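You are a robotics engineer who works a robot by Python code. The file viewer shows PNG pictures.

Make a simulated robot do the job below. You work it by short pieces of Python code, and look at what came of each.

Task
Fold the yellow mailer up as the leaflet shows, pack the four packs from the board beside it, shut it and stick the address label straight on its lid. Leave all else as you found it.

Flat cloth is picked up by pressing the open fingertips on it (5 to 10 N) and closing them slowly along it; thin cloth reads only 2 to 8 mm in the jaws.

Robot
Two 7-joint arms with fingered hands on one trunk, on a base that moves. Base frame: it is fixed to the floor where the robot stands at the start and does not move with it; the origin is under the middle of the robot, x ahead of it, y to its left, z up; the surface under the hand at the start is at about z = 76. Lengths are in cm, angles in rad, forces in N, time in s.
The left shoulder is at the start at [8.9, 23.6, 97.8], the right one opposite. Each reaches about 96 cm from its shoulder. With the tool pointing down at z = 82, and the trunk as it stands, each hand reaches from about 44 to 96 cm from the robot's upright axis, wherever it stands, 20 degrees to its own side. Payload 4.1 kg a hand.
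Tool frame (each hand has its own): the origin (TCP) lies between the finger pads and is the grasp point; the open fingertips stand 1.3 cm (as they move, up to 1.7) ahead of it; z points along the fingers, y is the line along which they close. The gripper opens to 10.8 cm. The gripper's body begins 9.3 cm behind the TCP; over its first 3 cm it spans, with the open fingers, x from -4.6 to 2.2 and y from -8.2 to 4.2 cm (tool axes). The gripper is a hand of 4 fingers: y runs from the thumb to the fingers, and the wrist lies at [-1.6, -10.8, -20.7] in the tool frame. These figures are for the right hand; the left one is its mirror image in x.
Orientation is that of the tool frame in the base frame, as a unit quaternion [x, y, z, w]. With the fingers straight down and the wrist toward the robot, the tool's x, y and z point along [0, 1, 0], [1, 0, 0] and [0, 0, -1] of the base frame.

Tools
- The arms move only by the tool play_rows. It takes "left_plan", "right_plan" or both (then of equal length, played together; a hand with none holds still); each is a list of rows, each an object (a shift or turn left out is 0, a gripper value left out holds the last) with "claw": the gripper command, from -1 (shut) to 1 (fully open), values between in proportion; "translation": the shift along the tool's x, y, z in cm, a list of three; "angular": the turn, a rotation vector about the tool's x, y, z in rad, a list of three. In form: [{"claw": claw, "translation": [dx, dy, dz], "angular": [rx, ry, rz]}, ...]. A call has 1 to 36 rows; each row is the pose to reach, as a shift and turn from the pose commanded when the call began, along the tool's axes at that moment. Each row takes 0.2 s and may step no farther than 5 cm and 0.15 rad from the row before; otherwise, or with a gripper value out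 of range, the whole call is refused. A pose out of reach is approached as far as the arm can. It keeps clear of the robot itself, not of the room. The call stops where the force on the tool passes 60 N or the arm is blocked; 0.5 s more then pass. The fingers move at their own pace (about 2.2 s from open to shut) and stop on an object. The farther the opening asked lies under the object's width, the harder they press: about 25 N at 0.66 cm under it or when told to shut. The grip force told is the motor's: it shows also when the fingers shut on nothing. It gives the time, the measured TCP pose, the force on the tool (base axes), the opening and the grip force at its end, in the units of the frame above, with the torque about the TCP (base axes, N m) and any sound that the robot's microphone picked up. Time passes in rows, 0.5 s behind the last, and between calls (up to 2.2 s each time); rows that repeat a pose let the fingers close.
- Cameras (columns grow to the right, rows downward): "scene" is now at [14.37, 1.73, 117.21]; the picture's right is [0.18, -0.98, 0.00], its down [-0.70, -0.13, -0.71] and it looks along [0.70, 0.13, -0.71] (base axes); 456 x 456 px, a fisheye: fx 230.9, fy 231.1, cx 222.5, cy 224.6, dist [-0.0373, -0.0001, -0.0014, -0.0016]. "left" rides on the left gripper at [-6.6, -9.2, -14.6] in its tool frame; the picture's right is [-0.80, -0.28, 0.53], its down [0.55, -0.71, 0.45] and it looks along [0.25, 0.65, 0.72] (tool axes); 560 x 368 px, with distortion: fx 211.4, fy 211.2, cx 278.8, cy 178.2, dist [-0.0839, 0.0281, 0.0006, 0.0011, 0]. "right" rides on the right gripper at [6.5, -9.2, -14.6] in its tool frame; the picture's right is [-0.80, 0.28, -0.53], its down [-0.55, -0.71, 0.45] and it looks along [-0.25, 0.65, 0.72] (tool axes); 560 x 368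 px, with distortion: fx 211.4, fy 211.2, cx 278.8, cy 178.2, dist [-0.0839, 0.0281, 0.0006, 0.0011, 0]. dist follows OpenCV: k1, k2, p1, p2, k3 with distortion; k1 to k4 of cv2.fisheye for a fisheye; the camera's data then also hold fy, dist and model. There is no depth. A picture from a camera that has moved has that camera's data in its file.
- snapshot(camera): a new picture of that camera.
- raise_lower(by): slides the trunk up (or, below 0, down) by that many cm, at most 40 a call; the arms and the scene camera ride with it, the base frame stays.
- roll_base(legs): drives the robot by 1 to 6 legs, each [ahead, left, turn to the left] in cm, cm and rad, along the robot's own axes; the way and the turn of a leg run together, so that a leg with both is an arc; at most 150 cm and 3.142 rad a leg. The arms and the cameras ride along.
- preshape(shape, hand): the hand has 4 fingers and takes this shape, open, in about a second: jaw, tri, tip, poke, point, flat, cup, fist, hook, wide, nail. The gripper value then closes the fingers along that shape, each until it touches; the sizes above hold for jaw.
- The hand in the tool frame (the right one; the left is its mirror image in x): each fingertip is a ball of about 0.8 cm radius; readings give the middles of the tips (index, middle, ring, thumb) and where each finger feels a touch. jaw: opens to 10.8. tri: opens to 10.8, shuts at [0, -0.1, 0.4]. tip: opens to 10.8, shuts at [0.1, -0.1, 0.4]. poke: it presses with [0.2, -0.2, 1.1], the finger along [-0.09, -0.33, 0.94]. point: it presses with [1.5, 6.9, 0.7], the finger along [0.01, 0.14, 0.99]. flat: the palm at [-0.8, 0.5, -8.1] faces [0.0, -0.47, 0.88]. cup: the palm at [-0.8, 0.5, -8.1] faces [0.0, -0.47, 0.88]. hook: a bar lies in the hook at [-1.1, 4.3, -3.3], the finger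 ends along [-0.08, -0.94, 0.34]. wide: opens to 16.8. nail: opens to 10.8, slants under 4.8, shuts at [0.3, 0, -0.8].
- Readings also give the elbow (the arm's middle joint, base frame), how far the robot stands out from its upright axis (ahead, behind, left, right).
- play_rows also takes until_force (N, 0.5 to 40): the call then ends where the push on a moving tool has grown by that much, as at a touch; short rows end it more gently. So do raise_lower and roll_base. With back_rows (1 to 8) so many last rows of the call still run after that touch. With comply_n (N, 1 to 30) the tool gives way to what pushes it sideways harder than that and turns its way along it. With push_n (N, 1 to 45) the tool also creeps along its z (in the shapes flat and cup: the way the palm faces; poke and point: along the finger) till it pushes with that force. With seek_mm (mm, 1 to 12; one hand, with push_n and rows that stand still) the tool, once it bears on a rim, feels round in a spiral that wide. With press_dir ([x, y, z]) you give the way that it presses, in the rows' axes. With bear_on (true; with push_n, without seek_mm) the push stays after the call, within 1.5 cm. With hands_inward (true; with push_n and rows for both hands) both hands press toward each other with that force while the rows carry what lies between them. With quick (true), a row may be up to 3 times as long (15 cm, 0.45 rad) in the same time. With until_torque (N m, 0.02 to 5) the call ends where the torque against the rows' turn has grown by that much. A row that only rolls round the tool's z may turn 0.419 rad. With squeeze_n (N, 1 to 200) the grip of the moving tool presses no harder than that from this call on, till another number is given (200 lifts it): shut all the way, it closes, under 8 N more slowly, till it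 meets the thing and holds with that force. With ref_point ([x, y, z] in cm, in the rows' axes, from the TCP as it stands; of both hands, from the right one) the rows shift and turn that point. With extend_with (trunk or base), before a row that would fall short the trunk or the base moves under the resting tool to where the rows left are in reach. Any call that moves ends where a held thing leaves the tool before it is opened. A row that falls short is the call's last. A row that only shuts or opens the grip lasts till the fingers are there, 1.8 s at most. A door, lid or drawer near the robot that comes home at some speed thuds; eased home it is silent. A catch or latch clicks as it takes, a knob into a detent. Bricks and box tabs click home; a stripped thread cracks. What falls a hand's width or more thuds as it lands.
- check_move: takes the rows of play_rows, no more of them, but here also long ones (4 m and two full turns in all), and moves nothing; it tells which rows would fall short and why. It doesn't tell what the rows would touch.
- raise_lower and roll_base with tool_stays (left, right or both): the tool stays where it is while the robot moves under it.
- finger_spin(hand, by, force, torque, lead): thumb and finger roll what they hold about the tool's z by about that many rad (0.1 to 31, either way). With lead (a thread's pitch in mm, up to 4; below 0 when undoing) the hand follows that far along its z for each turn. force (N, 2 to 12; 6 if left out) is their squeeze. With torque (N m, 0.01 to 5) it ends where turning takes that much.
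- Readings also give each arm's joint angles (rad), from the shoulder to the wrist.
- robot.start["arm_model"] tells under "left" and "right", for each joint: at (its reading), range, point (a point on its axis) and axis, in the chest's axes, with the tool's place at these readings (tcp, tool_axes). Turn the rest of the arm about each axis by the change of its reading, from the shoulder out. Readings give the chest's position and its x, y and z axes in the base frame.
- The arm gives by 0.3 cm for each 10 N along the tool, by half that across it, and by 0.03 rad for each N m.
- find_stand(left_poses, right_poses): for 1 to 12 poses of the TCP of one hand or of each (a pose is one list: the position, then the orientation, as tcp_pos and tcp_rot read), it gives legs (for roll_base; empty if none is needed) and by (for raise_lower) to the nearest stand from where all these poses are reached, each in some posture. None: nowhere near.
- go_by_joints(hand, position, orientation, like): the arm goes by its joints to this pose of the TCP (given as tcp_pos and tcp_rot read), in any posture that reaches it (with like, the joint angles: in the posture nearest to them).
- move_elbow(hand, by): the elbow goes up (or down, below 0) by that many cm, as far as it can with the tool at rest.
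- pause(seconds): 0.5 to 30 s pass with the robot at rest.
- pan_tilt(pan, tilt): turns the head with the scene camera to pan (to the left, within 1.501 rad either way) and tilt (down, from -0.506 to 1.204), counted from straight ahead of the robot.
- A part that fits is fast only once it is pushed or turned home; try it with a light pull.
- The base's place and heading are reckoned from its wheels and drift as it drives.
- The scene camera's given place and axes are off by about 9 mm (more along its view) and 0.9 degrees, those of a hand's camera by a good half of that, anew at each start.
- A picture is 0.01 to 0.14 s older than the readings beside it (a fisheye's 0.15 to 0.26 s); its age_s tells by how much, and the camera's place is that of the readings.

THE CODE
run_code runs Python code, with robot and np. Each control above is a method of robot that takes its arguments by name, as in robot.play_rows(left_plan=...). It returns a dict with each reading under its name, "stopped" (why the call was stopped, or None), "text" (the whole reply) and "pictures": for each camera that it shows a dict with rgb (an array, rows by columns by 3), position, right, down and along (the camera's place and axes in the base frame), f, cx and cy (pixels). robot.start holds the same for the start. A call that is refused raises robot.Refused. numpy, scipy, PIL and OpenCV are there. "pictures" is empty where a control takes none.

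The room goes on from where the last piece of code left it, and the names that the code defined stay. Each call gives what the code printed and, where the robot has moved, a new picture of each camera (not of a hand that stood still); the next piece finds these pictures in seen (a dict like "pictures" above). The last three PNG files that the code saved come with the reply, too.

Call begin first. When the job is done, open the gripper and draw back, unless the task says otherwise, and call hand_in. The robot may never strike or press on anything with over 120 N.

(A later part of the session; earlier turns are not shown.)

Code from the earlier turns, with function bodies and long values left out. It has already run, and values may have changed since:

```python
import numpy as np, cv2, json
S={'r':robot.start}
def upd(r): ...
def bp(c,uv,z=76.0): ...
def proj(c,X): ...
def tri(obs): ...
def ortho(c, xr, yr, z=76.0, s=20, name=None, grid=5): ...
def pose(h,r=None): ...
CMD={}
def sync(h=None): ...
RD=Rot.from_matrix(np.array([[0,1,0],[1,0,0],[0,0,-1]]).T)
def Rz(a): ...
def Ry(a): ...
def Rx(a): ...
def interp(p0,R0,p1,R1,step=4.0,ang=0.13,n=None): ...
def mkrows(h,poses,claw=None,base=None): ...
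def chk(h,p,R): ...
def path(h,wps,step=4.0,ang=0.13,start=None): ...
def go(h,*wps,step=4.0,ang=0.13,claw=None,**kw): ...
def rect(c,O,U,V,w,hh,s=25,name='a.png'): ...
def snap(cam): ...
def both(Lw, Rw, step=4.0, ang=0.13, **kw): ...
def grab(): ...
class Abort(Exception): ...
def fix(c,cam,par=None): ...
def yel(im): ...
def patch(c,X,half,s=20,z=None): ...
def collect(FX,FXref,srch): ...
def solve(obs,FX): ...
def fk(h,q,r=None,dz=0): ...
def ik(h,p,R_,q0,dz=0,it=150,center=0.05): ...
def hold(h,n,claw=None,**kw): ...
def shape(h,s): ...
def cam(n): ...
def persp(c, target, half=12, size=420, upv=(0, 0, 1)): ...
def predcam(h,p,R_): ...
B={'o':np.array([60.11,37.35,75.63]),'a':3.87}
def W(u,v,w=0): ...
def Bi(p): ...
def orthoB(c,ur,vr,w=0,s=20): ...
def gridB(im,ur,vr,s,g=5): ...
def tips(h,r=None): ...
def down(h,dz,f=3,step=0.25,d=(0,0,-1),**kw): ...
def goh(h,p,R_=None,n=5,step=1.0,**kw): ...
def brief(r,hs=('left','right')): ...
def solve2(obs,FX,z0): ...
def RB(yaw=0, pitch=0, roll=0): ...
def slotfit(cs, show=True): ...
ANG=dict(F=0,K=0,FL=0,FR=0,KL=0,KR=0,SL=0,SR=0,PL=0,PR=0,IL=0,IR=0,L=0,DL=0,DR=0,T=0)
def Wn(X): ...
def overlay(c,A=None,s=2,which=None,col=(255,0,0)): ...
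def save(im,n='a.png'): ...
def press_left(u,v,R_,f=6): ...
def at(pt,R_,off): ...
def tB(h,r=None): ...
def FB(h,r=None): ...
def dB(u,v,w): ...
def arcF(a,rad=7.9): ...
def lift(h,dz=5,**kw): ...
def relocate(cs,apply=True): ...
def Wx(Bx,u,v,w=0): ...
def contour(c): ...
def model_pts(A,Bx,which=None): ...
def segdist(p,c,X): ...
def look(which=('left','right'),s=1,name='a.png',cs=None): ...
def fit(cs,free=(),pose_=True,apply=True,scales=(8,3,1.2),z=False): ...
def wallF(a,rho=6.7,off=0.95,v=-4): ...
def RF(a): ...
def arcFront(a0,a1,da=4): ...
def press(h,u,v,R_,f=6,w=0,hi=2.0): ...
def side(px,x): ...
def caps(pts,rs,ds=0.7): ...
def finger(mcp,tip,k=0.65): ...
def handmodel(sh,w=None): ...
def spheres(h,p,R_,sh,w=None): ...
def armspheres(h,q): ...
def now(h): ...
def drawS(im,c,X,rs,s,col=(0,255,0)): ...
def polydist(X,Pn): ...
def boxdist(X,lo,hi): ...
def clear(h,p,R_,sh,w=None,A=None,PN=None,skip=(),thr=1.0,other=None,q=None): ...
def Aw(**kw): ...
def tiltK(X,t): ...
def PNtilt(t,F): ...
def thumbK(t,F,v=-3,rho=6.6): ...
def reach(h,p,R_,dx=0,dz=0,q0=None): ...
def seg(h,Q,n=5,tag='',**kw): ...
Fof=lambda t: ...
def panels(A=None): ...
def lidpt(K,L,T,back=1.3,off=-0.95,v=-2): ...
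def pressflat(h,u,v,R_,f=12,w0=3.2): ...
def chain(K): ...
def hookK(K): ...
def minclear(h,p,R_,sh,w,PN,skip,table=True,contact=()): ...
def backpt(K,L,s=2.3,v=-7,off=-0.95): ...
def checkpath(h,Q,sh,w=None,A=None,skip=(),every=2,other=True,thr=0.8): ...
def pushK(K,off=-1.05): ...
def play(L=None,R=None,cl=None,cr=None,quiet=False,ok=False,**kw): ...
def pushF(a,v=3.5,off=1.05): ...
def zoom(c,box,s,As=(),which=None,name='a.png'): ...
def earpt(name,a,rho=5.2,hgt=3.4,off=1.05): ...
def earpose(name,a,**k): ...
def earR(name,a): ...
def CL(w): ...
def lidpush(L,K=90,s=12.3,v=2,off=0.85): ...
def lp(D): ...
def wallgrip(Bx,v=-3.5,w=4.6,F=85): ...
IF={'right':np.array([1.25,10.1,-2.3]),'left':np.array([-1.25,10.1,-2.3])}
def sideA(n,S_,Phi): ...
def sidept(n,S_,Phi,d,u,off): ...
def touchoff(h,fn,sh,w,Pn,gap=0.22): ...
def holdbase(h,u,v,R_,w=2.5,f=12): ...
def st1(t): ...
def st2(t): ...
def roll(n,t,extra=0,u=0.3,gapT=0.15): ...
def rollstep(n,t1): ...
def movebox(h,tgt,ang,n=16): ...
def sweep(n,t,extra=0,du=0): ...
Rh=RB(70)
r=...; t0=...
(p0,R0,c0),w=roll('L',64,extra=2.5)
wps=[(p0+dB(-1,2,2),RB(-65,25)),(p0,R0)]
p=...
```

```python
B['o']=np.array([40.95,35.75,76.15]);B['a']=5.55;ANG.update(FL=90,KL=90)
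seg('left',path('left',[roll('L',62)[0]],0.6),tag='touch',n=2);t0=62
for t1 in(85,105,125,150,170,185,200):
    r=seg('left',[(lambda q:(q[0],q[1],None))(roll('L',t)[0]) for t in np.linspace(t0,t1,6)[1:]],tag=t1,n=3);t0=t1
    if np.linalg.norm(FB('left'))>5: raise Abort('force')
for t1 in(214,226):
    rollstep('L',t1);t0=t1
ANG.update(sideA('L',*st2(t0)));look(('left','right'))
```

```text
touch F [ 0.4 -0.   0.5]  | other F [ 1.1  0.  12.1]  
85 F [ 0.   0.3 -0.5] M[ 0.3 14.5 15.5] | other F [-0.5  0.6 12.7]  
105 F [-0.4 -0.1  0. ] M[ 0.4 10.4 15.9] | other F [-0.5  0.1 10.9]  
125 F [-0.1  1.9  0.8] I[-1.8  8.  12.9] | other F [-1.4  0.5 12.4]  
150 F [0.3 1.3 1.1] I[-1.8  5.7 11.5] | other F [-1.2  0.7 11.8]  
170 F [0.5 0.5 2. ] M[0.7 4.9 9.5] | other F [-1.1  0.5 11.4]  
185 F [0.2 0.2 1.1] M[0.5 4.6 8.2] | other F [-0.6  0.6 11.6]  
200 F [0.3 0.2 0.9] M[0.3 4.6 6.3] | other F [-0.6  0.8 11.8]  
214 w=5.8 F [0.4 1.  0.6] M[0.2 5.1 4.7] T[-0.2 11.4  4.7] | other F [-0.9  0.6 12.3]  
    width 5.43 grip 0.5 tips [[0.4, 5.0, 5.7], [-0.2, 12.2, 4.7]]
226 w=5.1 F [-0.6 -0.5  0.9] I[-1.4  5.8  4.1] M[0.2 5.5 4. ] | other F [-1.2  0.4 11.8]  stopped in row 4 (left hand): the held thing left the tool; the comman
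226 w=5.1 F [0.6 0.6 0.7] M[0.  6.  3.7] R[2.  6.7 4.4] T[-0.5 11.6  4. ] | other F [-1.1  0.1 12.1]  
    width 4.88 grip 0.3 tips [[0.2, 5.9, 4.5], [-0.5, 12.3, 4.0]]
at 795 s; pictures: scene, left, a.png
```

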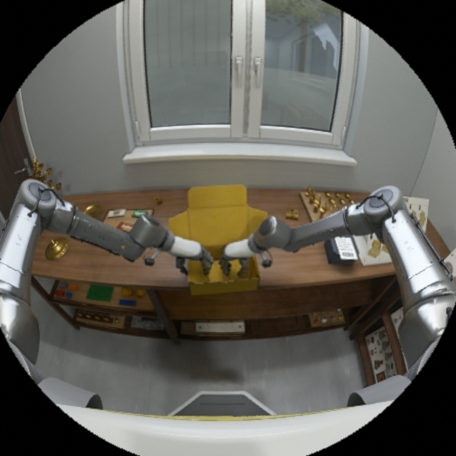

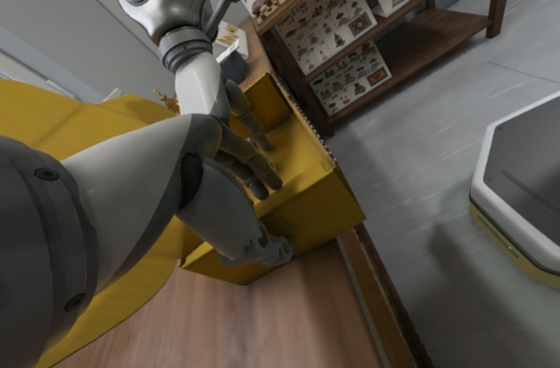

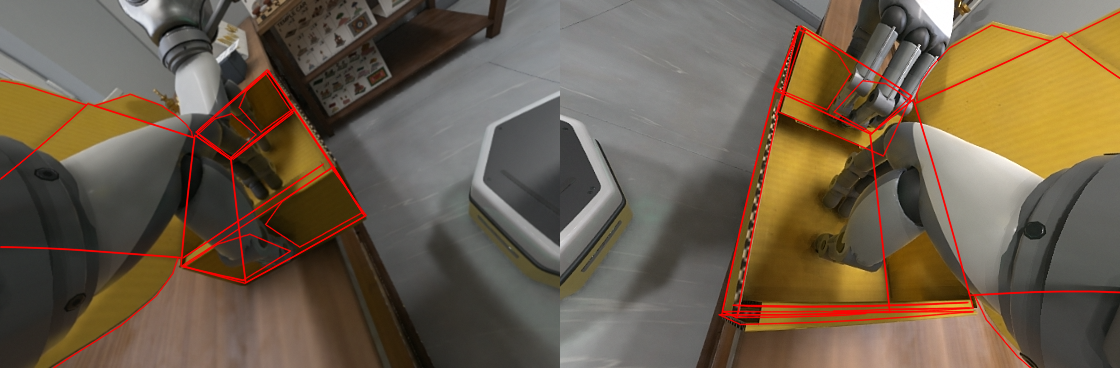

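```python
for t1 in(240,252,261):
    r=rollstep('L',t1);t0=t1
p,R_=CMD['left']
r=seg('left',[(p+dB(0,0.1,-0.1),R_,CL(1.1)),(p+dB(0,0.25,-0.2),R_,CL(1.1))],tag='sq',n=8,ok=True,squeeze_n=200)
print('    width',r['left_width'],'grip',r['left_grip_force'],Bi(tips('left'))[[1,3]].round(1).tolist())
a=zoom(cam('right'),(190,20,380,170),5,name=None);save(a)
```

```text
240 w=4.1 F [-0.6 -2.2  1.5] I[-1.5  6.5  3.4] M[0.3 6.4 3.5] | other F [-0.2  2.5 11.6]  stopped in row 4 (left hand): the held thing left the tool; the comman
240 w=4.1 F [-0.3  1.8  0.5] I[-1.6  7.5  3.2] M[0.2 7.4 3. ] T[-0.5 11.5  3.1] | other F [-0.4  0.3 11.4]  
    width 3.74 grip 0.9 tips [[0.2, 6.8, 3.5], [-0.5, 12.1, 3.1]]
252 w=3.0 F [-0.7 -0.4  0.8] I[-1.8  7.5  2.8] M[0.2 7.5 2.7] | other F [-0.6  1.8 10.9]  stopped in row 4 (left hand): the held thing left the tool; the comman
252 w=3.0 F [0.5 2.7 0.7] I[-1.6  8.6  2.2] M[0.3 8.6 2.2] T[-0.6 11.6  2.4] | other F [-0.4  0.4 12.2]  
    width 3.05 grip 7.7 tips [[0.3, 7.8, 2.4], [-0.6, 12.2, 2.5]]
261 w=2.1 F [ 0.5 -2.   2.2] I[-1.6  9.   2.1] M[0.3 8.9 2.1] R[2.  9.2 2.5] T[-0.7 11.6  2.4] | other F [-0.3  0.7 12. ]  
    width 2.46 grip 17.2 tips [[0.4, 8.5, 2.2], [-0.7, 12.2, 2.4]]
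sq F [-1.7  0.8  4.2] I[-1.6 10.1  2. ] M[ 0.3 10.   2. ] R[ 2.  10.   2.4] T[-0.7 11.5  2.2] | other F [ 1.  -0.7 12.4]  
    width 1.77 grip 24.6 [[0.3, 9.4, 2.0], [-0.8, 12.1, 2.2]]
at 809 s; pictures: scene, left, a.png
```

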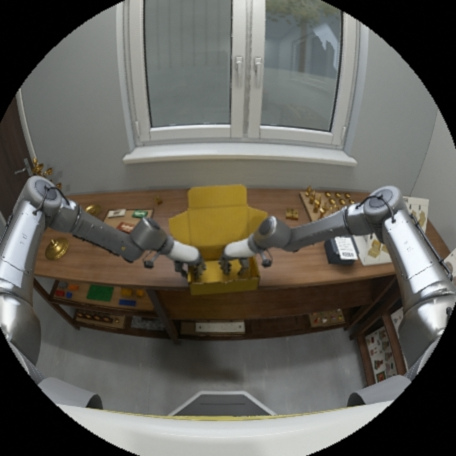

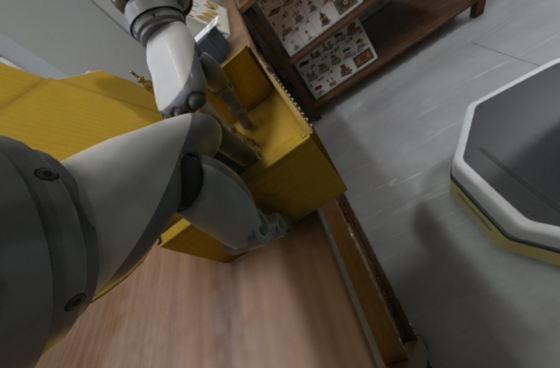

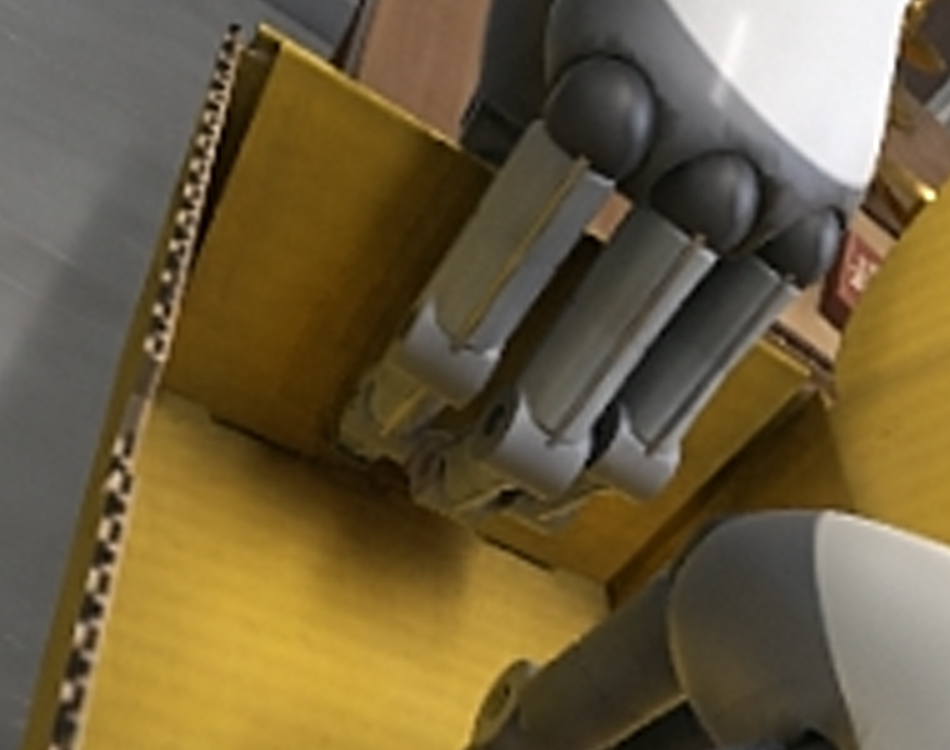

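```python
p,R_=CMD['left']
r=seg('left',[(p+dB(0,0.1,0),R_,-1),(p+dB(0,0.2,0),R_,-1)],tag='shut',n=10,ok=True,squeeze_n=200)
print('    width',r['left_width'],'grip',r['left_grip_force'],Bi(tips('left'))[[1,3]].round(1).tolist())
```

```text
SOUND heard click, click
shut F [0.6 2.6 2. ] I[-1.6 10.6  2.1] M[ 0.3 10.6  2.1] R[ 2.  10.6  2.5] T[-0.8 11.6  2.3] | other F [ 0.6 -0.1 12.2] [('heard', 'click, click')] 
    width 1.14 grip 25.3 [[0.3, 10.0, 2.2], [-0.8, 12.0, 2.3]]
at 812 s; pictures: scene, left
```

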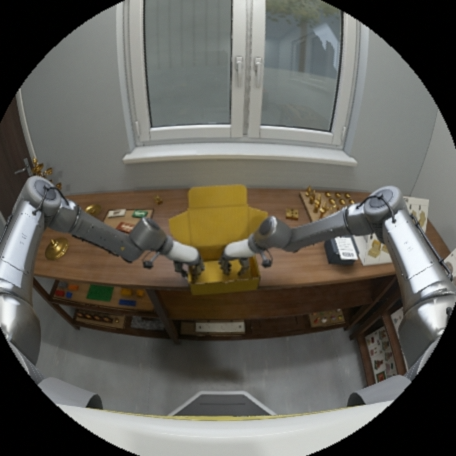

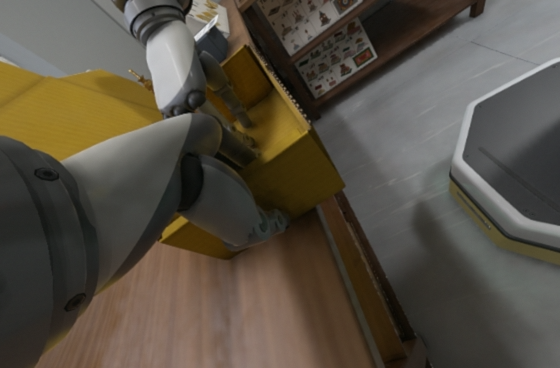

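```python
ANG.update(sideA('L',90,180))
hold('left',4,squeeze_n=14,quiet=True)
sync('right');p,R_=CMD['right'];go('right',(p+dB(0,0,2),),step=0.5,quiet=True)
go('right',(W(-0.5,-5,14),Rh),(W(-3,-25,17),RB(35,0)),quiet=True)
fit([cam('right'),cam('scene')],free=('K','L','F'))
movebox('left',(49.0,37.0),0.0,n=20)
fit([cam('right'),cam('scene')],free=('K','L','F'))
r=hold('left',3,CL(3.6),quiet=True);hold('left',3,quiet=True);sync('left')
p,R_=CMD['left'];go('left',(p+dB(0,0,8.5),),step=1,quiet=True)
go('left',(W(-4,22,17),RB(-40)),quiet=True)
go('right',(W(-4,-22,17),RB(40)),quiet=True)
fit([cam('left'),cam('scene'),cam('right')],free=('K','L','F'))
ur=(-9,9);vr=(-14,14)
save(np.hstack([gridB(orthoB(cam(h),ur,vr,s=24)[0],ur,vr,24,g=2) for h in('left','right')]))
```

```text
SOUND heard click, click
fit [40.98 35.49 76.15] 6.79 {'K': 85.2, 'L': -17.8, 'F': 85.8} inl 0.7
move F [-1.2 -0.9  2.9] I[ 7.9 11.2  1.9] M[ 9.7 10.9  1.9] R[11.5 10.8  2.3] T[ 8.9 12.   2. ] | other F [-0.2  0.1 -0.2]  
fit [49.21 37.05 76.15] 0.68 {'K': 87.0, 'L': -19.4, 'F': 84.1} inl 0.77
fit [49.33 37.11 76.15] 0.29 {'K': 88.7, 'L': -22.0, 'F': 83.5} inl 0.71
at 832 s; pictures: scene, right, left, a.png
```

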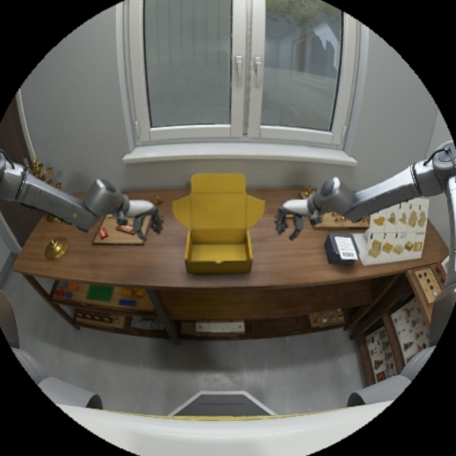

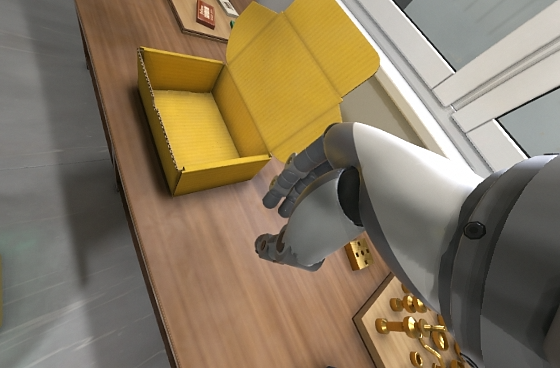

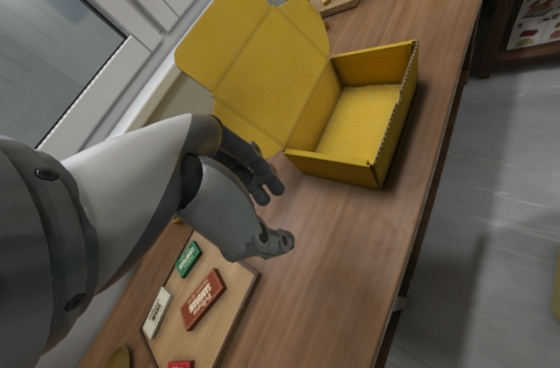

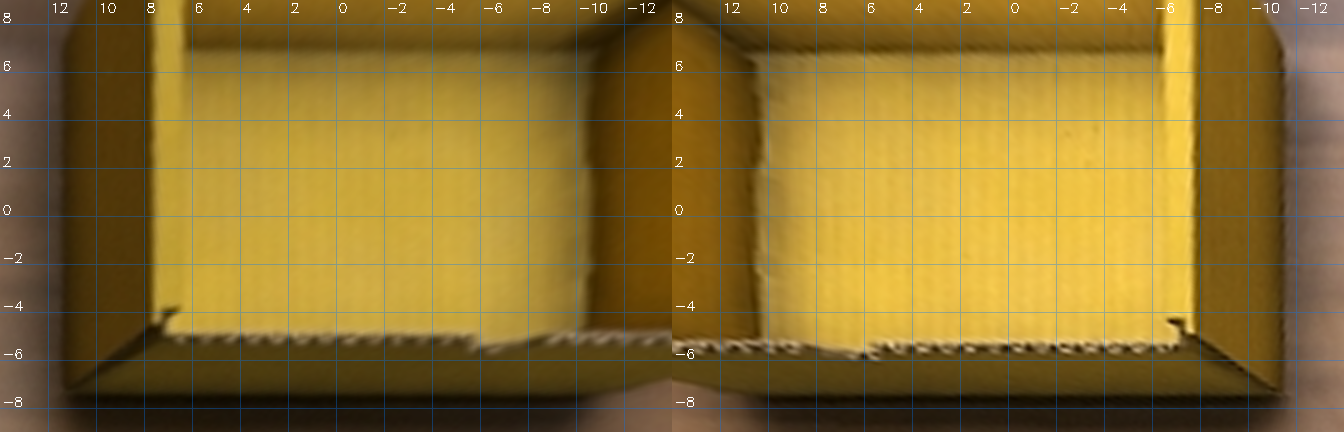

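```python
B['o']=np.array([49.2,37.15,76.15]);B['a']=0.3;ANG.update(K=87,L=-20,F=85)
go('right',((52,12,95),Rz(45)*RD),quiet=True)
go('left',((50,68,97),Rz(-25)*RD),quiet=True)
r=upd(robot.roll_base(legs=[[17,10,0]],tool_stays='both'));sync();print(r['robot x, y, heading'])
r=upd(robot.raise_lower(by=-6,tool_stays='both'));sync();brief(r)
r=upd(robot.pan_tilt(pan=0.3,tilt=0.75))
PV=[]
go('left',((62,90,95),Rz(0)*RD),quiet=True);PV.append(cam('left'))
go('left',((70,96,92),Rz(-15)*RD),quiet=True);PV.append(cam('left'))
go('left',((66,100,96),Rz(-25)*RD),quiet=False);PV.append(cam('left'))
save(np.hstack([ortho(c,(52,86),(64,100),z=78,s=16) for c in PV]))
```

```text
[-14.56, 39.97, -0.009]
t=838.2 
  l p=[49.88 67.69 97.29] F=[ 0.1 -0.4 -0.5] w=3.50 g=0.0 el=[ 17.  88. 138.] q=[ 2.1  1.2 -2.6  1.8 -0.9  0.2  3. ]
  r p=[51.64 11.84 94.68] F=[ 0.3  1.  -0.3] w=2.46 g=0.2 el=[ 19. -10. 133.] q=[ 1.9  1.2 -2.4  1.7 -0.3  0.3  2.1]
t=843.4 
  l p=[68.49 94.87 92.59] F=[-0.2 -0.9  0.3] w=3.50 g=0.0 el=[ 27.  85. 114.] q=[ 1.3  0.9 -2.3  0.2  0.   0.9  2.2]
  left hand out of reach, approached as far as the arm can: row 3 (row 3: the arm is stretched; short by 2.3 cm and 0.052 rad)
Traceback (most recent call last):
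  File "code111", line 10, in <module>
    go('left',((70,96,92),Rz(-15)*RD),quiet=True);PV.append(cam('left'))
    ~~^^^^^^^^^^^^^^^^^^^^^^^^^^^^^^^^^^^^^^^^^^^
  File "code5", line 36, in go
    return play(L=Q,cl=claw,**kw) if h=='left' else play(R=Q,cr=claw,**kw)
           ~~~~^^^^^^^^^^^^^^^^^^
  File "code63", line 30, in play
    if bad and not ok: raise Abort('stopped/short')
                       ^^^^^^^^^^^^^^^^^^^^^^^^^^^^
Abort: stopped/short
at 843 s; pictures: scene, right, left
```

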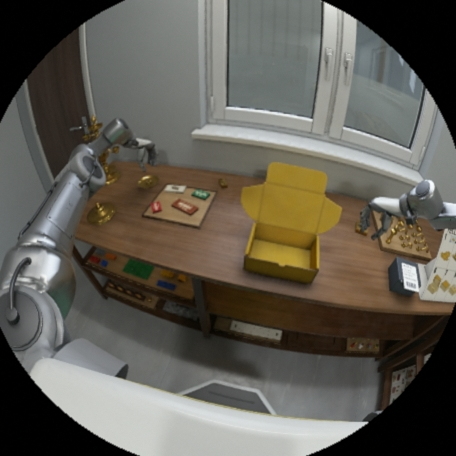

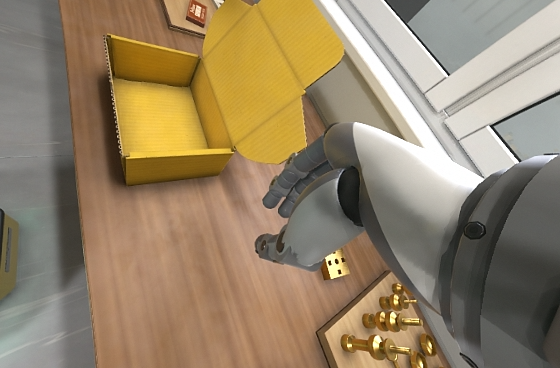

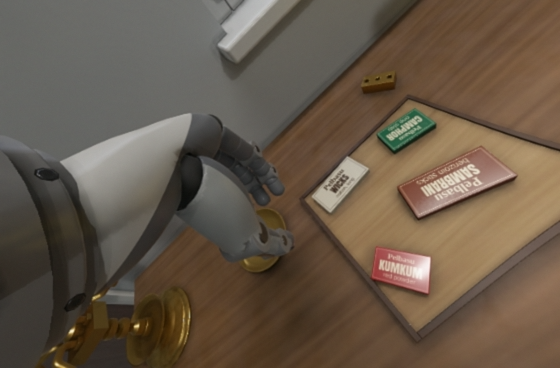

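```python
PV.append(cam('left'))
go('left',((58,84,96),Rz(-25)*RD),quiet=True)
r=upd(robot.move_elbow(hand='left',by=-25));r=upd(robot.move_elbow(hand='right',by=-22));sync();brief(r)
r=upd(robot.roll_base(legs=[[10,6,0]],tool_stays='both'));sync();print(r['robot x, y, heading']);brief(r)
fit([cam('scene'),cam('right')],free=('K','L'))
```

```text
t=850.4 
  l p=[57.54 83.57 96.06] F=[-0.1 -0.8  0.7] w=3.50 g=0.1 el=[ 18.  91. 102.] q=[ 0.7  0.9  0.   1.2 -2.   1.5  2.7]
  r p=[51.7  11.89 94.74] F=[-0.2 -0.2  0.4] w=2.46 g=0.1 el=[ 17. -15. 111.] q=[ 0.9  1.2 -0.7  1.5 -1.5  1.1  2.8]
[-4.47, 45.78, -0.005]
t=853.7 
  l p=[57.51 83.58 96.05] F=[0.1 0.9 0.4] w=3.50 g=0.2 el=[22. 99. 98.] q=[ 0.5  0.9  0.1  1.7 -2.   1.5  3. ]
  r p=[51.66 11.77 94.65] F=[0.1 0.9 0.5] w=2.46 g=0.0 el=[ 16. -14. 114.] q=[ 0.7  1.4 -0.6  1.8 -1.4  1.   2.7]
fit [49.43 37.01 76.15] 0.54 {'K': 87.8, 'L': -20.3} inl 0.69
at 854 s; pictures: scene, left
```

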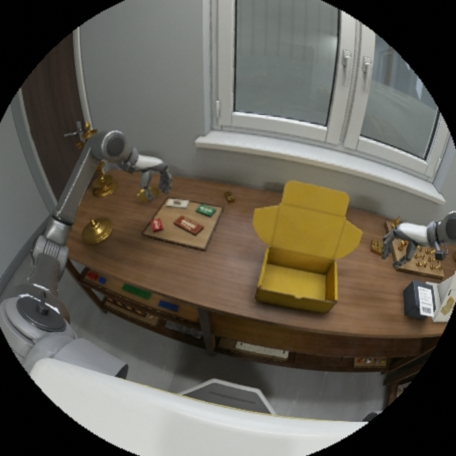

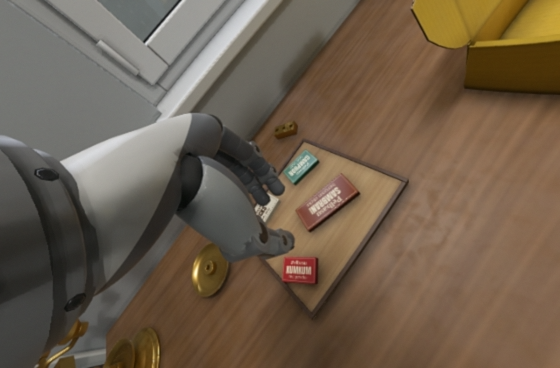

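```python
PV.append(cam('left'))
def reposture(h,p,R_,q0=None):
    q,e_,pts=ik(h,p,R_,q0 or [1.0,1.1,-0.9,2.0,1.2,-1.2,0.7]);print('like',q.round(1),round(e_,2),pts[3].round())
    r=upd(robot.go_by_joints(hand=h,position=[float(x) for x in p],orientation=[float(x) for x in R_.as_quat()],like=[float(v) for v in q]));sync();brief(r,[h])
go('left',((60,80,108),Rz(-35)*RD),quiet=True)
go('right',((54,10,110),Rz(50)*RD),quiet=True)
reposture('left',(60,80,108),Rz(-25)*RD)
reposture('right',(54,10,110),Rz(40)*RD)
```

```text
like [ 1.2  1.5 -0.9  2.   1.5 -1.1  0.4] 0.0 [ 22. 103. 122.]
t=861.3 
  l p=[ 59.9   79.95 107.89] F=[ 0.4 -0.1 -0.3] w=3.49 g=0.0 el=[ 22. 104. 122.] q=[ 1.2  1.5 -0.9  2.   1.5 -1.1  0.4]
like [ 1.   1.6 -0.6  2.   1.8 -1.2  0.1] 0.0 [ 17. -14. 122.]
t=866.4 
  r p=[ 53.95  10.07 110.02] F=[-0.6  0.  -0.1] w=2.46 g=0.1 el=[ 17. -14. 122.] q=[ 1.   1.6 -0.6  2.   1.8 -1.2  0.1]
at 866 s; pictures: scene, right, left
```

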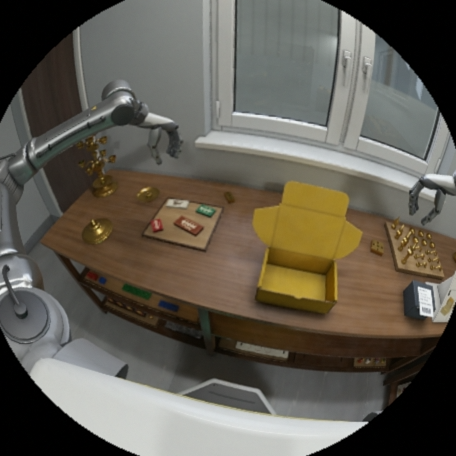

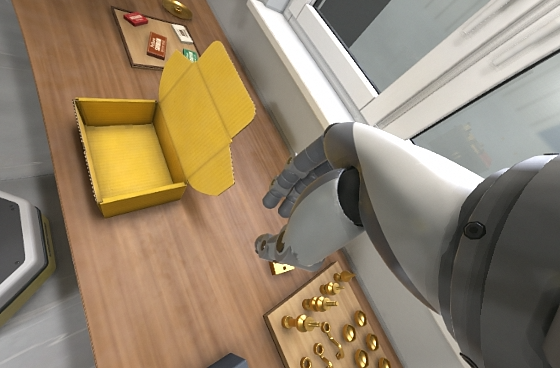

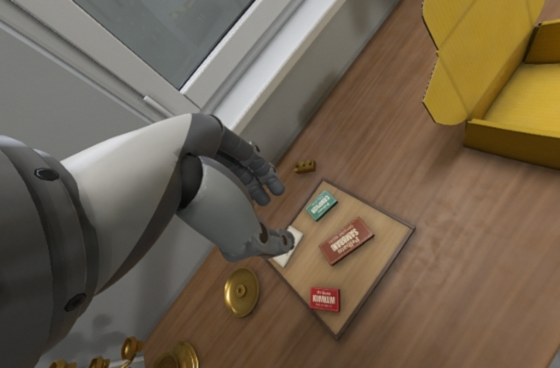

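```python
PV=[]
for p,yaw in[((60,88,90),5),((74,96,90),-12),((72,88,88),-45)]:
    go('left',(p,Rz(yaw)*RD),quiet=True);hold('left',2,quiet=True);PV.append(cam('left'))
brief(S['r'],['left'])
save(np.hstack([ortho(c,(54,84),(66,98),z=78.5,s=17) for c in PV]))
save(np.hstack([zoom(c,(240,60,560,368),2,name=None) for c in PV[:2]]),'b.png')
```

```text
t=872.6 
  l p=[72.16 87.91 88.05] F=[-0.02  0.39 -0.2 ] w=3.49 g=0.0 el=[ 31.  97. 111.] q=[ 1.   1.1 -0.9  1.2  1.8 -1.  -0.6]
at 873 s; pictures: scene, left, a.png, b.png
```

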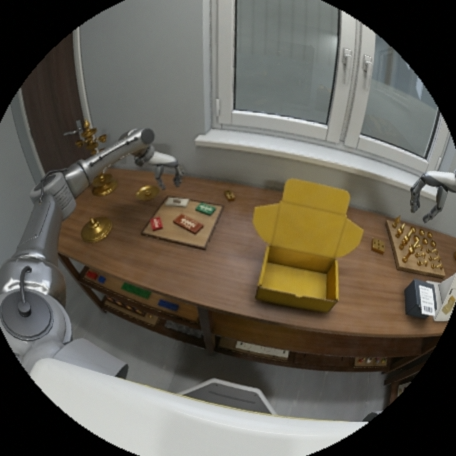

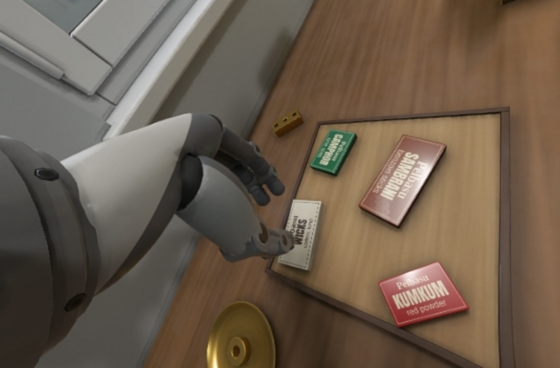

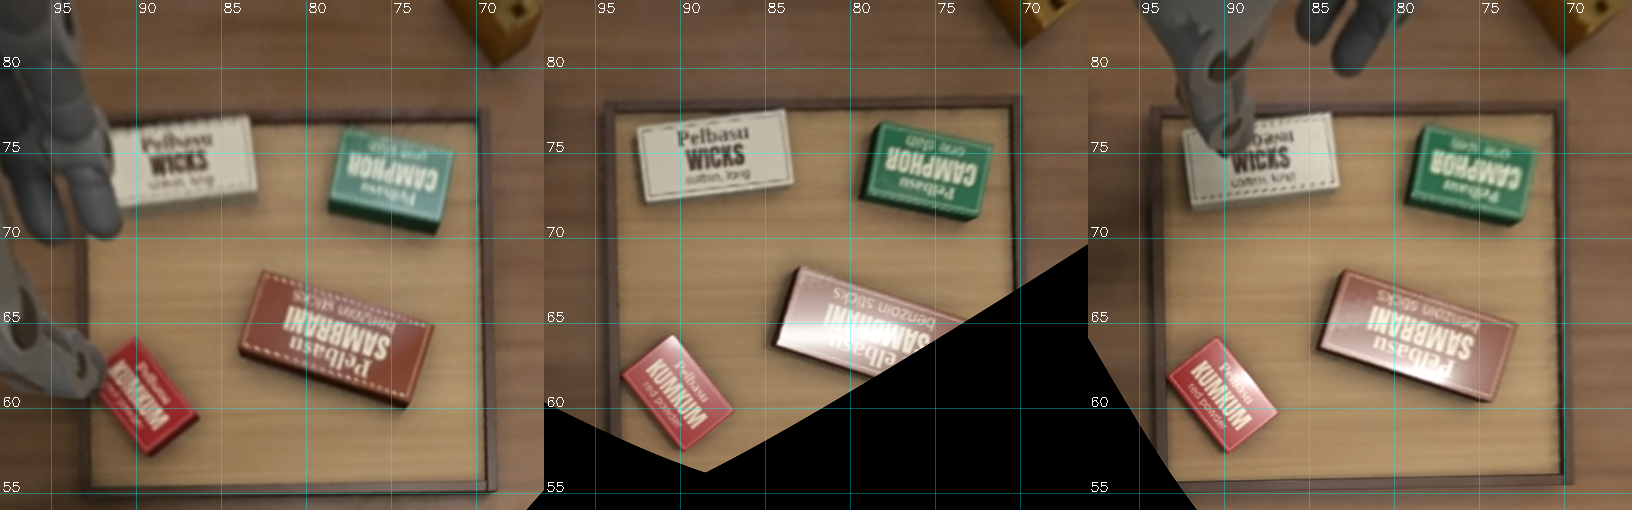

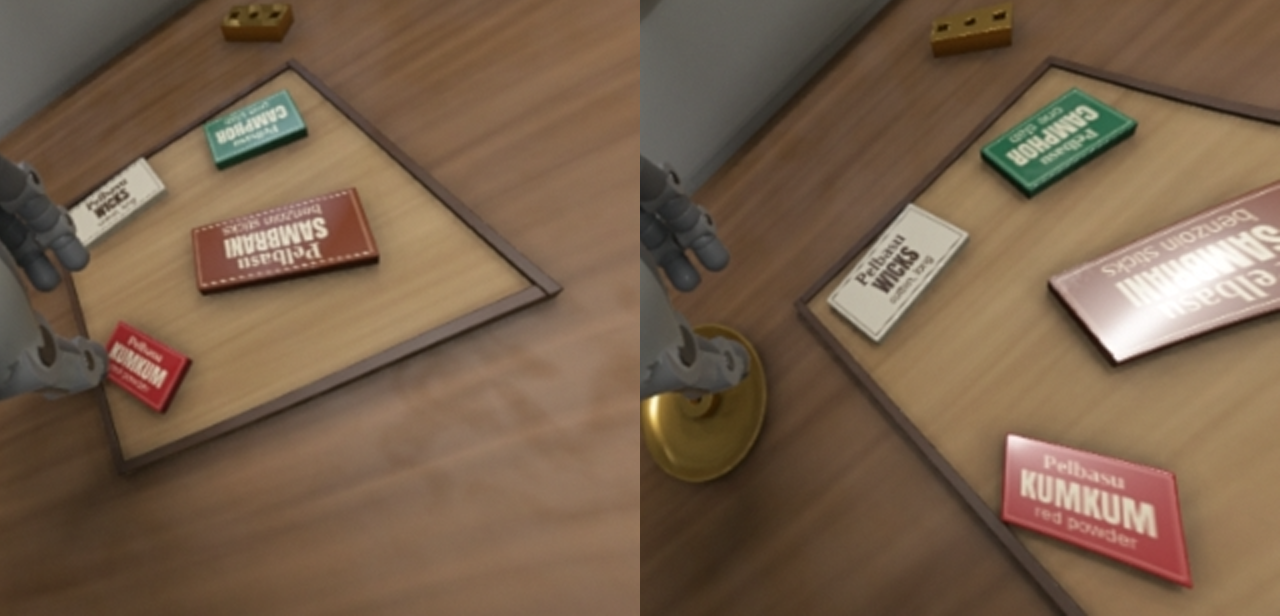

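```python
def opx(i,px): 
    return PV[i],proj(PV[i],[84-px[1]/17,98-(px[0]-544*i)/17,78.5])[0]
C={'brown':[{0:(262,270),1:(799,266),2:(1346,270)},{0:(433,326),2:(1518,323)},{0:(410,400),2:(1491,400)},{0:(240,348),1:(777,343),2:(1320,345)}],
'green':[{0:(345,124),1:(882,123),2:(1427,126)},{0:(455,148),1:(994,145),2:(1536,147)},{0:(442,221),1:(980,212),2:(1525,215)},{0:(331,199),1:(868,190),2:(1413,194)}],
'white':[{1:(637,127),2:(1183,131)},{0:(249,116),1:(786,109),2:(1331,113)},{0:(258,190),1:(795,184),2:(1339,187)},{1:(646,202),2:(1191,204)}],
'red':[{0:(134,338),1:(673,335),2:(1217,337)},{0:(196,413),1:(734,411),2:(1278,412)},{0:(146,453),1:(684,451),2:(1228,452)},{1:(623,374),2:(1168,376)}],
'rim':[{0:(490,108),1:(1021,97),2:(1567,102)},{0:(495,490),2:(1572,480)},{1:(604,100),2:(1151,105)}]}
for k,l in C.items():
    print(k,[tri([opx(i,px) for i,px in d.items()])[0].round(2).tolist() for d in l])
for z in (77.0,):
    save(np.hstack([ortho(c,(54,84),(66,98),z=z,s=17) for c in PV]))
```

```text
brown [[68.45, 82.68, 77.86], [65.08, 72.39, 78.04], [60.56, 73.84, 77.98], [63.88, 84.06, 77.64]]
green [[77.1, 77.73, 77.92], [75.79, 71.08, 77.88], [71.8, 71.65, 77.55], [73.16, 78.44, 77.47]]
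white [[77.4, 92.57, 76.83], [78.08, 83.46, 77.57], [73.53, 82.94, 77.59], [72.43, 92.0, 77.62]]
red [[64.33, 90.37, 77.97], [59.8, 86.69, 77.96], [57.4, 89.69, 77.97], [61.96, 93.42, 77.42]]
rim [[79.22, 68.53, 76.9], [55.47, 68.17, 76.89], [79.35, 94.66, 76.38]]
at 873 s; pictures: a.png
```

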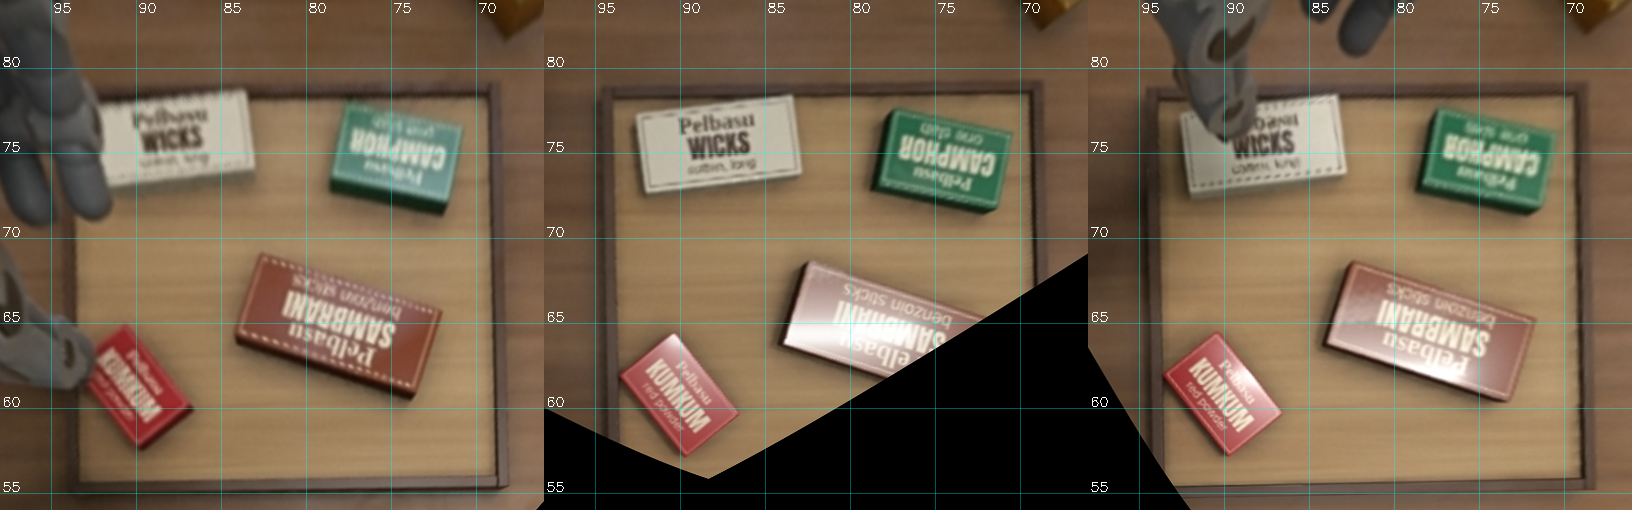

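```python
import inspect
print(B,ANG)
print(S['r'].keys())
for n in ['scene','left']:
    c=cam(n); save(c['rgb'] if isinstance(c,dict) else c, n+'_now.png')
```

```text
{'o': array([49.43, 37.01, 76.15]), 'a': np.float64(0.5426816515009458)} {'F': 85, 'K': np.float64(87.7648250224421), 'FL': 90, 'FR': 90, 'KL': 90, 'KR': 90, 'SL': 90, 'SR': 90, 'PL': 90.0, 'PR': 90.0, 'IL': 90.0, 'IR': 90.0, 'L': np.float64(-20.33424438750515), 'DL': 0, 'DR': 0, 'T': 0, 'tilt': 0}
dict_keys(['stopped', 'text', 'clock', 'left_tcp_pos', 'left_tcp_rot', 'left_force', 'left_mean force', 'left_wrist_torque', 'left_width', 'left_grip_force', 'left_shape', 'left_fingertips', 'left_joint angles', 'left_elbow', 'right_tcp_pos', 'right_tcp_rot', 'right_force', 'right_mean force', 'right_wrist_torque', 'right_width', 'right_grip_force', 'right_shape', 'right_fingertips', 'right_joint angles', 'right_elbow', "left joints allow a turn about the tool's z of", 'trunk travel left (down, up)', 'robot x, y, heading', 'stands out', 'chest position', 'chest axes', 'head pan, tilt', 'stops so far', 'pictures'])
at 873 s; pictures: scene_now.png, left_now.png
```

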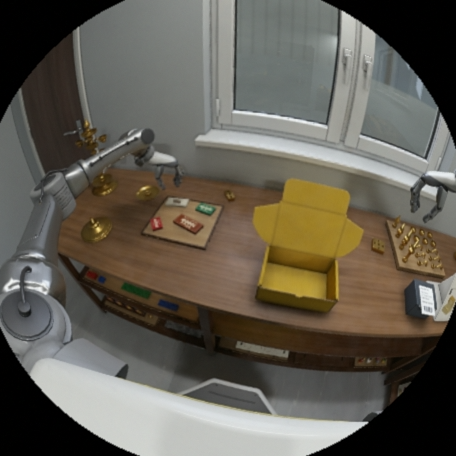

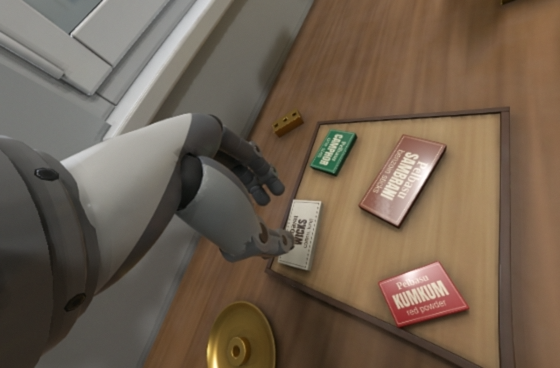

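```python
print(RD.as_matrix())
```

```text
[[ 0.  1.  0.]
 [ 1.  0.  0.]
 [ 0.  0. -1.]]
at 873 s; pictures: none, as the robot has not moved
```

```python
Sx,tag=handmodel('jaw',5.6)
for t in sorted(set(tag)):
    m=tag==t;X=Sx[m]
    print(t,len(X),'x',(X[:,0]-X[:,3]).min().round(1),(X[:,0]+X[:,3]).max().round(1),'y',(X[:,1]-X[:,3]).min().round(1),(X[:,1]+X[:,3]).max().round(1),'z',(X[:,2]-X[:,3]).min().round(1),(X[:,2]+X[:,3]).max().round(1))
for (u,v,yaw,w) in [(0.5,2.5,0,5.6),(1.0,2.5,0,5.6),(1.5,2.5,0,5.6),(1,3.9,-90,5.6),(1,-3.9,-90,4.8),(0.5,-5.8,-90,4.8),(0.5,-5.2,0,4.8),(0.5,3.9,-60,5.6)]:
    p=W(u,v,1.4);R_=RB(yaw)
    q,e,el=reach('left',p,R_)
    print((u,v,yaw),clear('left',p,R_,'jaw',w,thr=2.0,skip=(),other=now('right'),q=q),q,e,el)
PK_={'brown':[(68.45,82.68),(65.08,72.39),(60.56,73.84),(63.88,84.06)],'green':[(77.1,77.73),(75.79,71.08),(71.8,71.65),(73.16,78.44)],'white':[(77.0,92.5),(78.08,83.46),(73.53,82.94),(72.43,92.0)],'red':[(64.33,90.37),(59.8,86.69),(57.4,89.69),(61.96,93.42)]}
PACK={}
for k,c in PK_.items():
    c=np.array(c);ce=c.mean(0);L=(c[0]-c[1]+c[3]-c[2])/2;Wd=(c[0]-c[3]+c[1]-c[2])/2
    yaw=np.degrees(np.arctan2(L[1],L[0]))-90
    PACK[k]=dict(c=ce,L=np.linalg.norm(L),W=np.linalg.norm(Wd),yaw=yaw)
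    print(k,PACK[k],reach('left',[*ce,77.7],Rz(yaw)*RD))
```

```text
cam 16 x 0.0 9.7 y -12.0 -7.5 z -18.0 -13.2
fing 51 x -4.6 2.4 y 2.0 6.8 z -9.4 0.5
palm 36 x -4.6 2.2 y -8.3 3.8 z -16.6 -7.1
thumb 16 x -1.3 2.5 y -5.8 -1.2 z -11.3 -0.1
tip 6 x -3.7 1.7 y 2.8 4.9 z -1.2 1.2
ttip 2 x -1.1 0.7 y -4.7 -2.8 z -1.3 1.0
wrist 8 x -5.9 2.7 y -16.5 -3.9 z -26.8 -12.5
(0.5, 2.5, 0) {'base': '0.2 tip', 'K': '0.0 fing', 'L': '1.3 fing', 'table': '0.4 tip'} [ 1.1  0.4 -1.5  2.   0.5 -1.6  1.9] 0.0 [ 40.  75. 101.]
(1.0, 2.5, 0) {'base': '0.2 tip', 'K': '-0.5 fing', 'L': '0.8 fing', 'table': '0.4 tip'} [ 1.1  0.4 -1.5  2.   0.5 -1.6  1.9] 0.0 [ 40.  75. 101.]
(1.5, 2.5, 0) {'base': '0.2 tip', 'K': '-1.0 fing', 'L': '0.4 fing', 'table': '0.4 tip'} [ 1.1  0.4 -1.5  2.   0.5 -1.6  1.9] 0.0 [ 40.  75. 101.]
(1, 3.9, -90) {'base': '0.2 tip', 'FL': '1.6 thumb', 'KL': '1.3 thumb', 'SL': '1.5 thumb', 'IL': '0.9 thumb', 'table': '0.4 tip'} [ 1.   0.6 -1.2  1.9  1.3 -0.9 -0.2] 0.0 [ 38.  83. 101.]
(1, -3.9, -90) {'base': '0.2 tip', 'FR': '0.9 fing', 'KR': '0.5 fing', 'SR': '0.7 fing', 'IR': '0.1 fing', 'table': '0.4 tip'} [ 1.1  0.4 -1.3  1.7  1.2 -0.9 -0.1] 0.0 [ 40.  76. 101.]
(0.5, -5.8, -90) {'base': '0.2 tip', 'FR': '-0.7 fing', 'KR': '-1.0 fing', 'SR': '-1.0 fing', 'IR': '-1.1 fing', 'table': '0.4 tip'} [ 1.1  0.4 -1.3  1.7  1.2 -0.9 -0.1] 0.0 [ 40.  74. 101.]
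(0.5, -5.2, 0) {'base': '0.2 tip', 'K': '0.2 fing', 'L': '1.4 fing', 'table': '0.4 tip'} [ 1.2  0.2 -1.6  1.8  0.5 -1.6  1.9] 0.0 [ 41.  67. 102.]
(0.5, 3.9, -60) {'base': '0.2 tip', 'K': '0.4 fing', 'L': '0.9 fing', 'IL': '1.8 thumb', 'table': '0.4 tip'} [ 0.9  0.6 -1.3  2.   0.7 -1.   0.6] 0.0 [36. 84. 97.]
brown {'c': array([64.49, 78.24]), 'L': np.float64(10.786753450413153), 'W': np.float64(4.760173316172429), 'yaw': np.float64(-18.06541212660106)} (array([ 0.8,  1.1, -1.1,  1.8,  0.9, -0.8,  0.7]), np.float64(0.0), array([ 26., 100., 105.]))
green {'c': array([74.46, 74.72]), 'L': np.float64(6.8513228649655655), 'W': np.float64(4.016319832881842), 'yaw': np.float64(-11.236129449772363)} (array([ 0.9,  0.9, -1.1,  1.4,  0.9, -0.8,  0.7]), np.float64(0.0), array([ 33.,  92., 103.]))
white {'c': array([75.26, 87.72]), 'L': np.float64(9.115404543957446), 'W': np.float64(4.588431104419021), 'yaw': np.float64(6.8677367168691745)} (array([ 0.9,  1. , -1.1,  1.3,  0.9, -0.8,  0.8]), np.float64(0.0), array([ 31.,  95., 104.]))
red {'c': array([60.87, 90.04]), 'L': np.float64(5.863791435581597), 'W': np.float64(3.85212279139697), 'yaw': np.float64(-50.81371717933487)} (array([ 0.6,  1.1, -0.5,  1.5,  1.6, -1. , -0.7]), np.float64(0.0), array([ 21., 101., 102.]))
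at 873 s; pictures: none, as the robot has not moved
```

```python
def packR(k,dy=0): return Rz(PACK[k]['yaw']+dy)*Ry(-1.5)*RD
def drawpts(c,P,s=2,col=(0,255,0)):
    im=cv2.resize(c['rgb'],None,fx=s,fy=s,interpolation=cv2.INTER_CUBIC)
    for uv in (proj(c,np.array(P))+.5)*s-.5: cv2.circle(im,(int(round(uv[0])),int(round(uv[1]))),3,col,1)
    return im
k='brown';R_=packR(k);p=np.r_[PACK[k]['c'],82.5]-R_.apply([0.4,0,0])
go('left',(p+[0,0,4],R_),(p,R_),claw=CL(6.6))
hold('left',4,claw=CL(6.6))
c=cam('left')
save(drawpts(c,[(*x,77.8) for kk in PK_ for x in PK_[kk]]+list(tips('left'))),'a.png')
print(tips('left'))
```

```text
t=874.2 
  l p=[64.31 78.11 82.56] F=[-0.2 -0.2  0.2] w=6.65 g=0.1 el=[ 25. 101. 108.] q=[ 0.8  1.2 -1.   1.9  0.9 -0.8  0.7]
t=875.1 
  l p=[64.35 78.12 82.55] F=[ 0.13 -0.02 -0.14] w=6.65 g=0.0 el=[ 25. 101. 107.] q=[ 0.8  1.2 -1.   1.9  0.9 -0.8  0.7]
[[67.98 75.97 82.11]
 [68.53 77.79 82.3 ]
 [69.14 79.5  82.67]
 [60.68 79.79 82.19]]
at 875 s; pictures: scene, left, a.png
```

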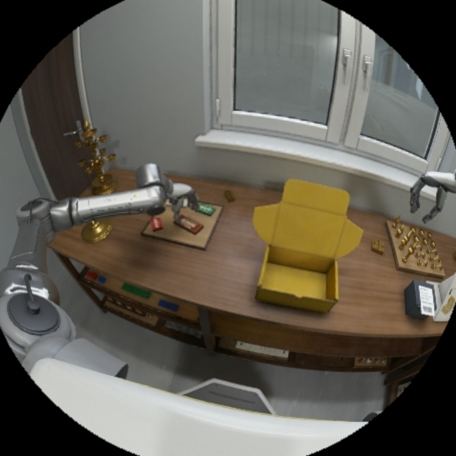

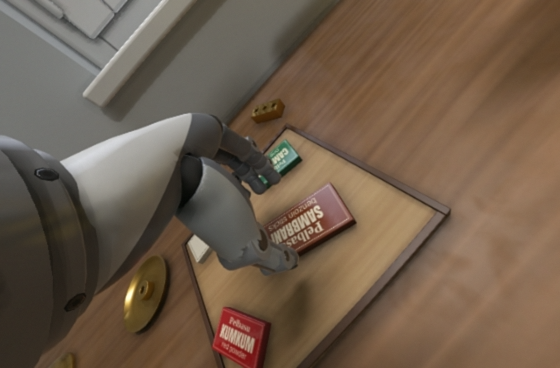

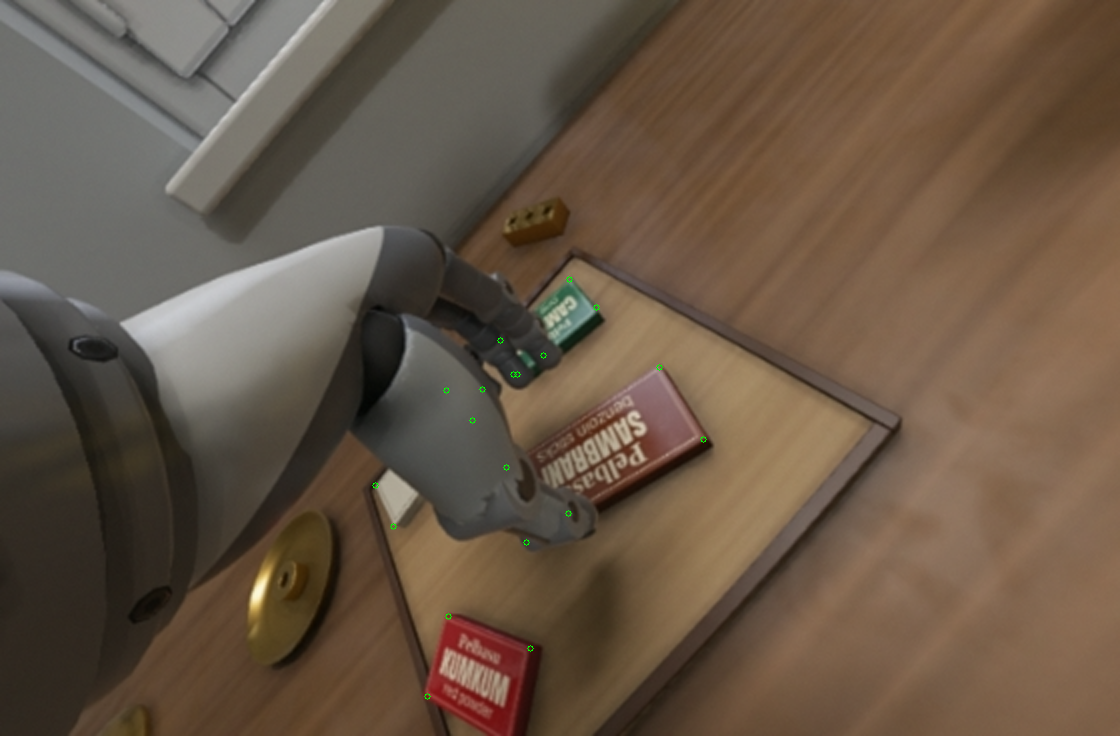

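```python
p,R_=CMD['left']
go('left',([p[0],p[1],78.6],R_),step=1.5,quiet=True,until_force=4)
r=down('left',1.6,2.5,0.15)
print(tips('left'))
```

```text
t=878.7 stopped in row 6 (left hand): the force on the tool changed by as much as was asked; the comman
  l p=[64.35 78.03 78.2 ] F=[ 0.3  0.4 -0.1] w=6.67 g=0.1 el=[ 25. 100. 105.] q=[ 0.8  1.1 -1.1  1.8  0.8 -0.8  0.7]
[[67.99 75.88 77.77]
 [68.53 77.7  77.94]
 [69.14 79.42 78.31]
 [60.6  79.75 77.75]]
at 879 s; pictures: scene, left
```

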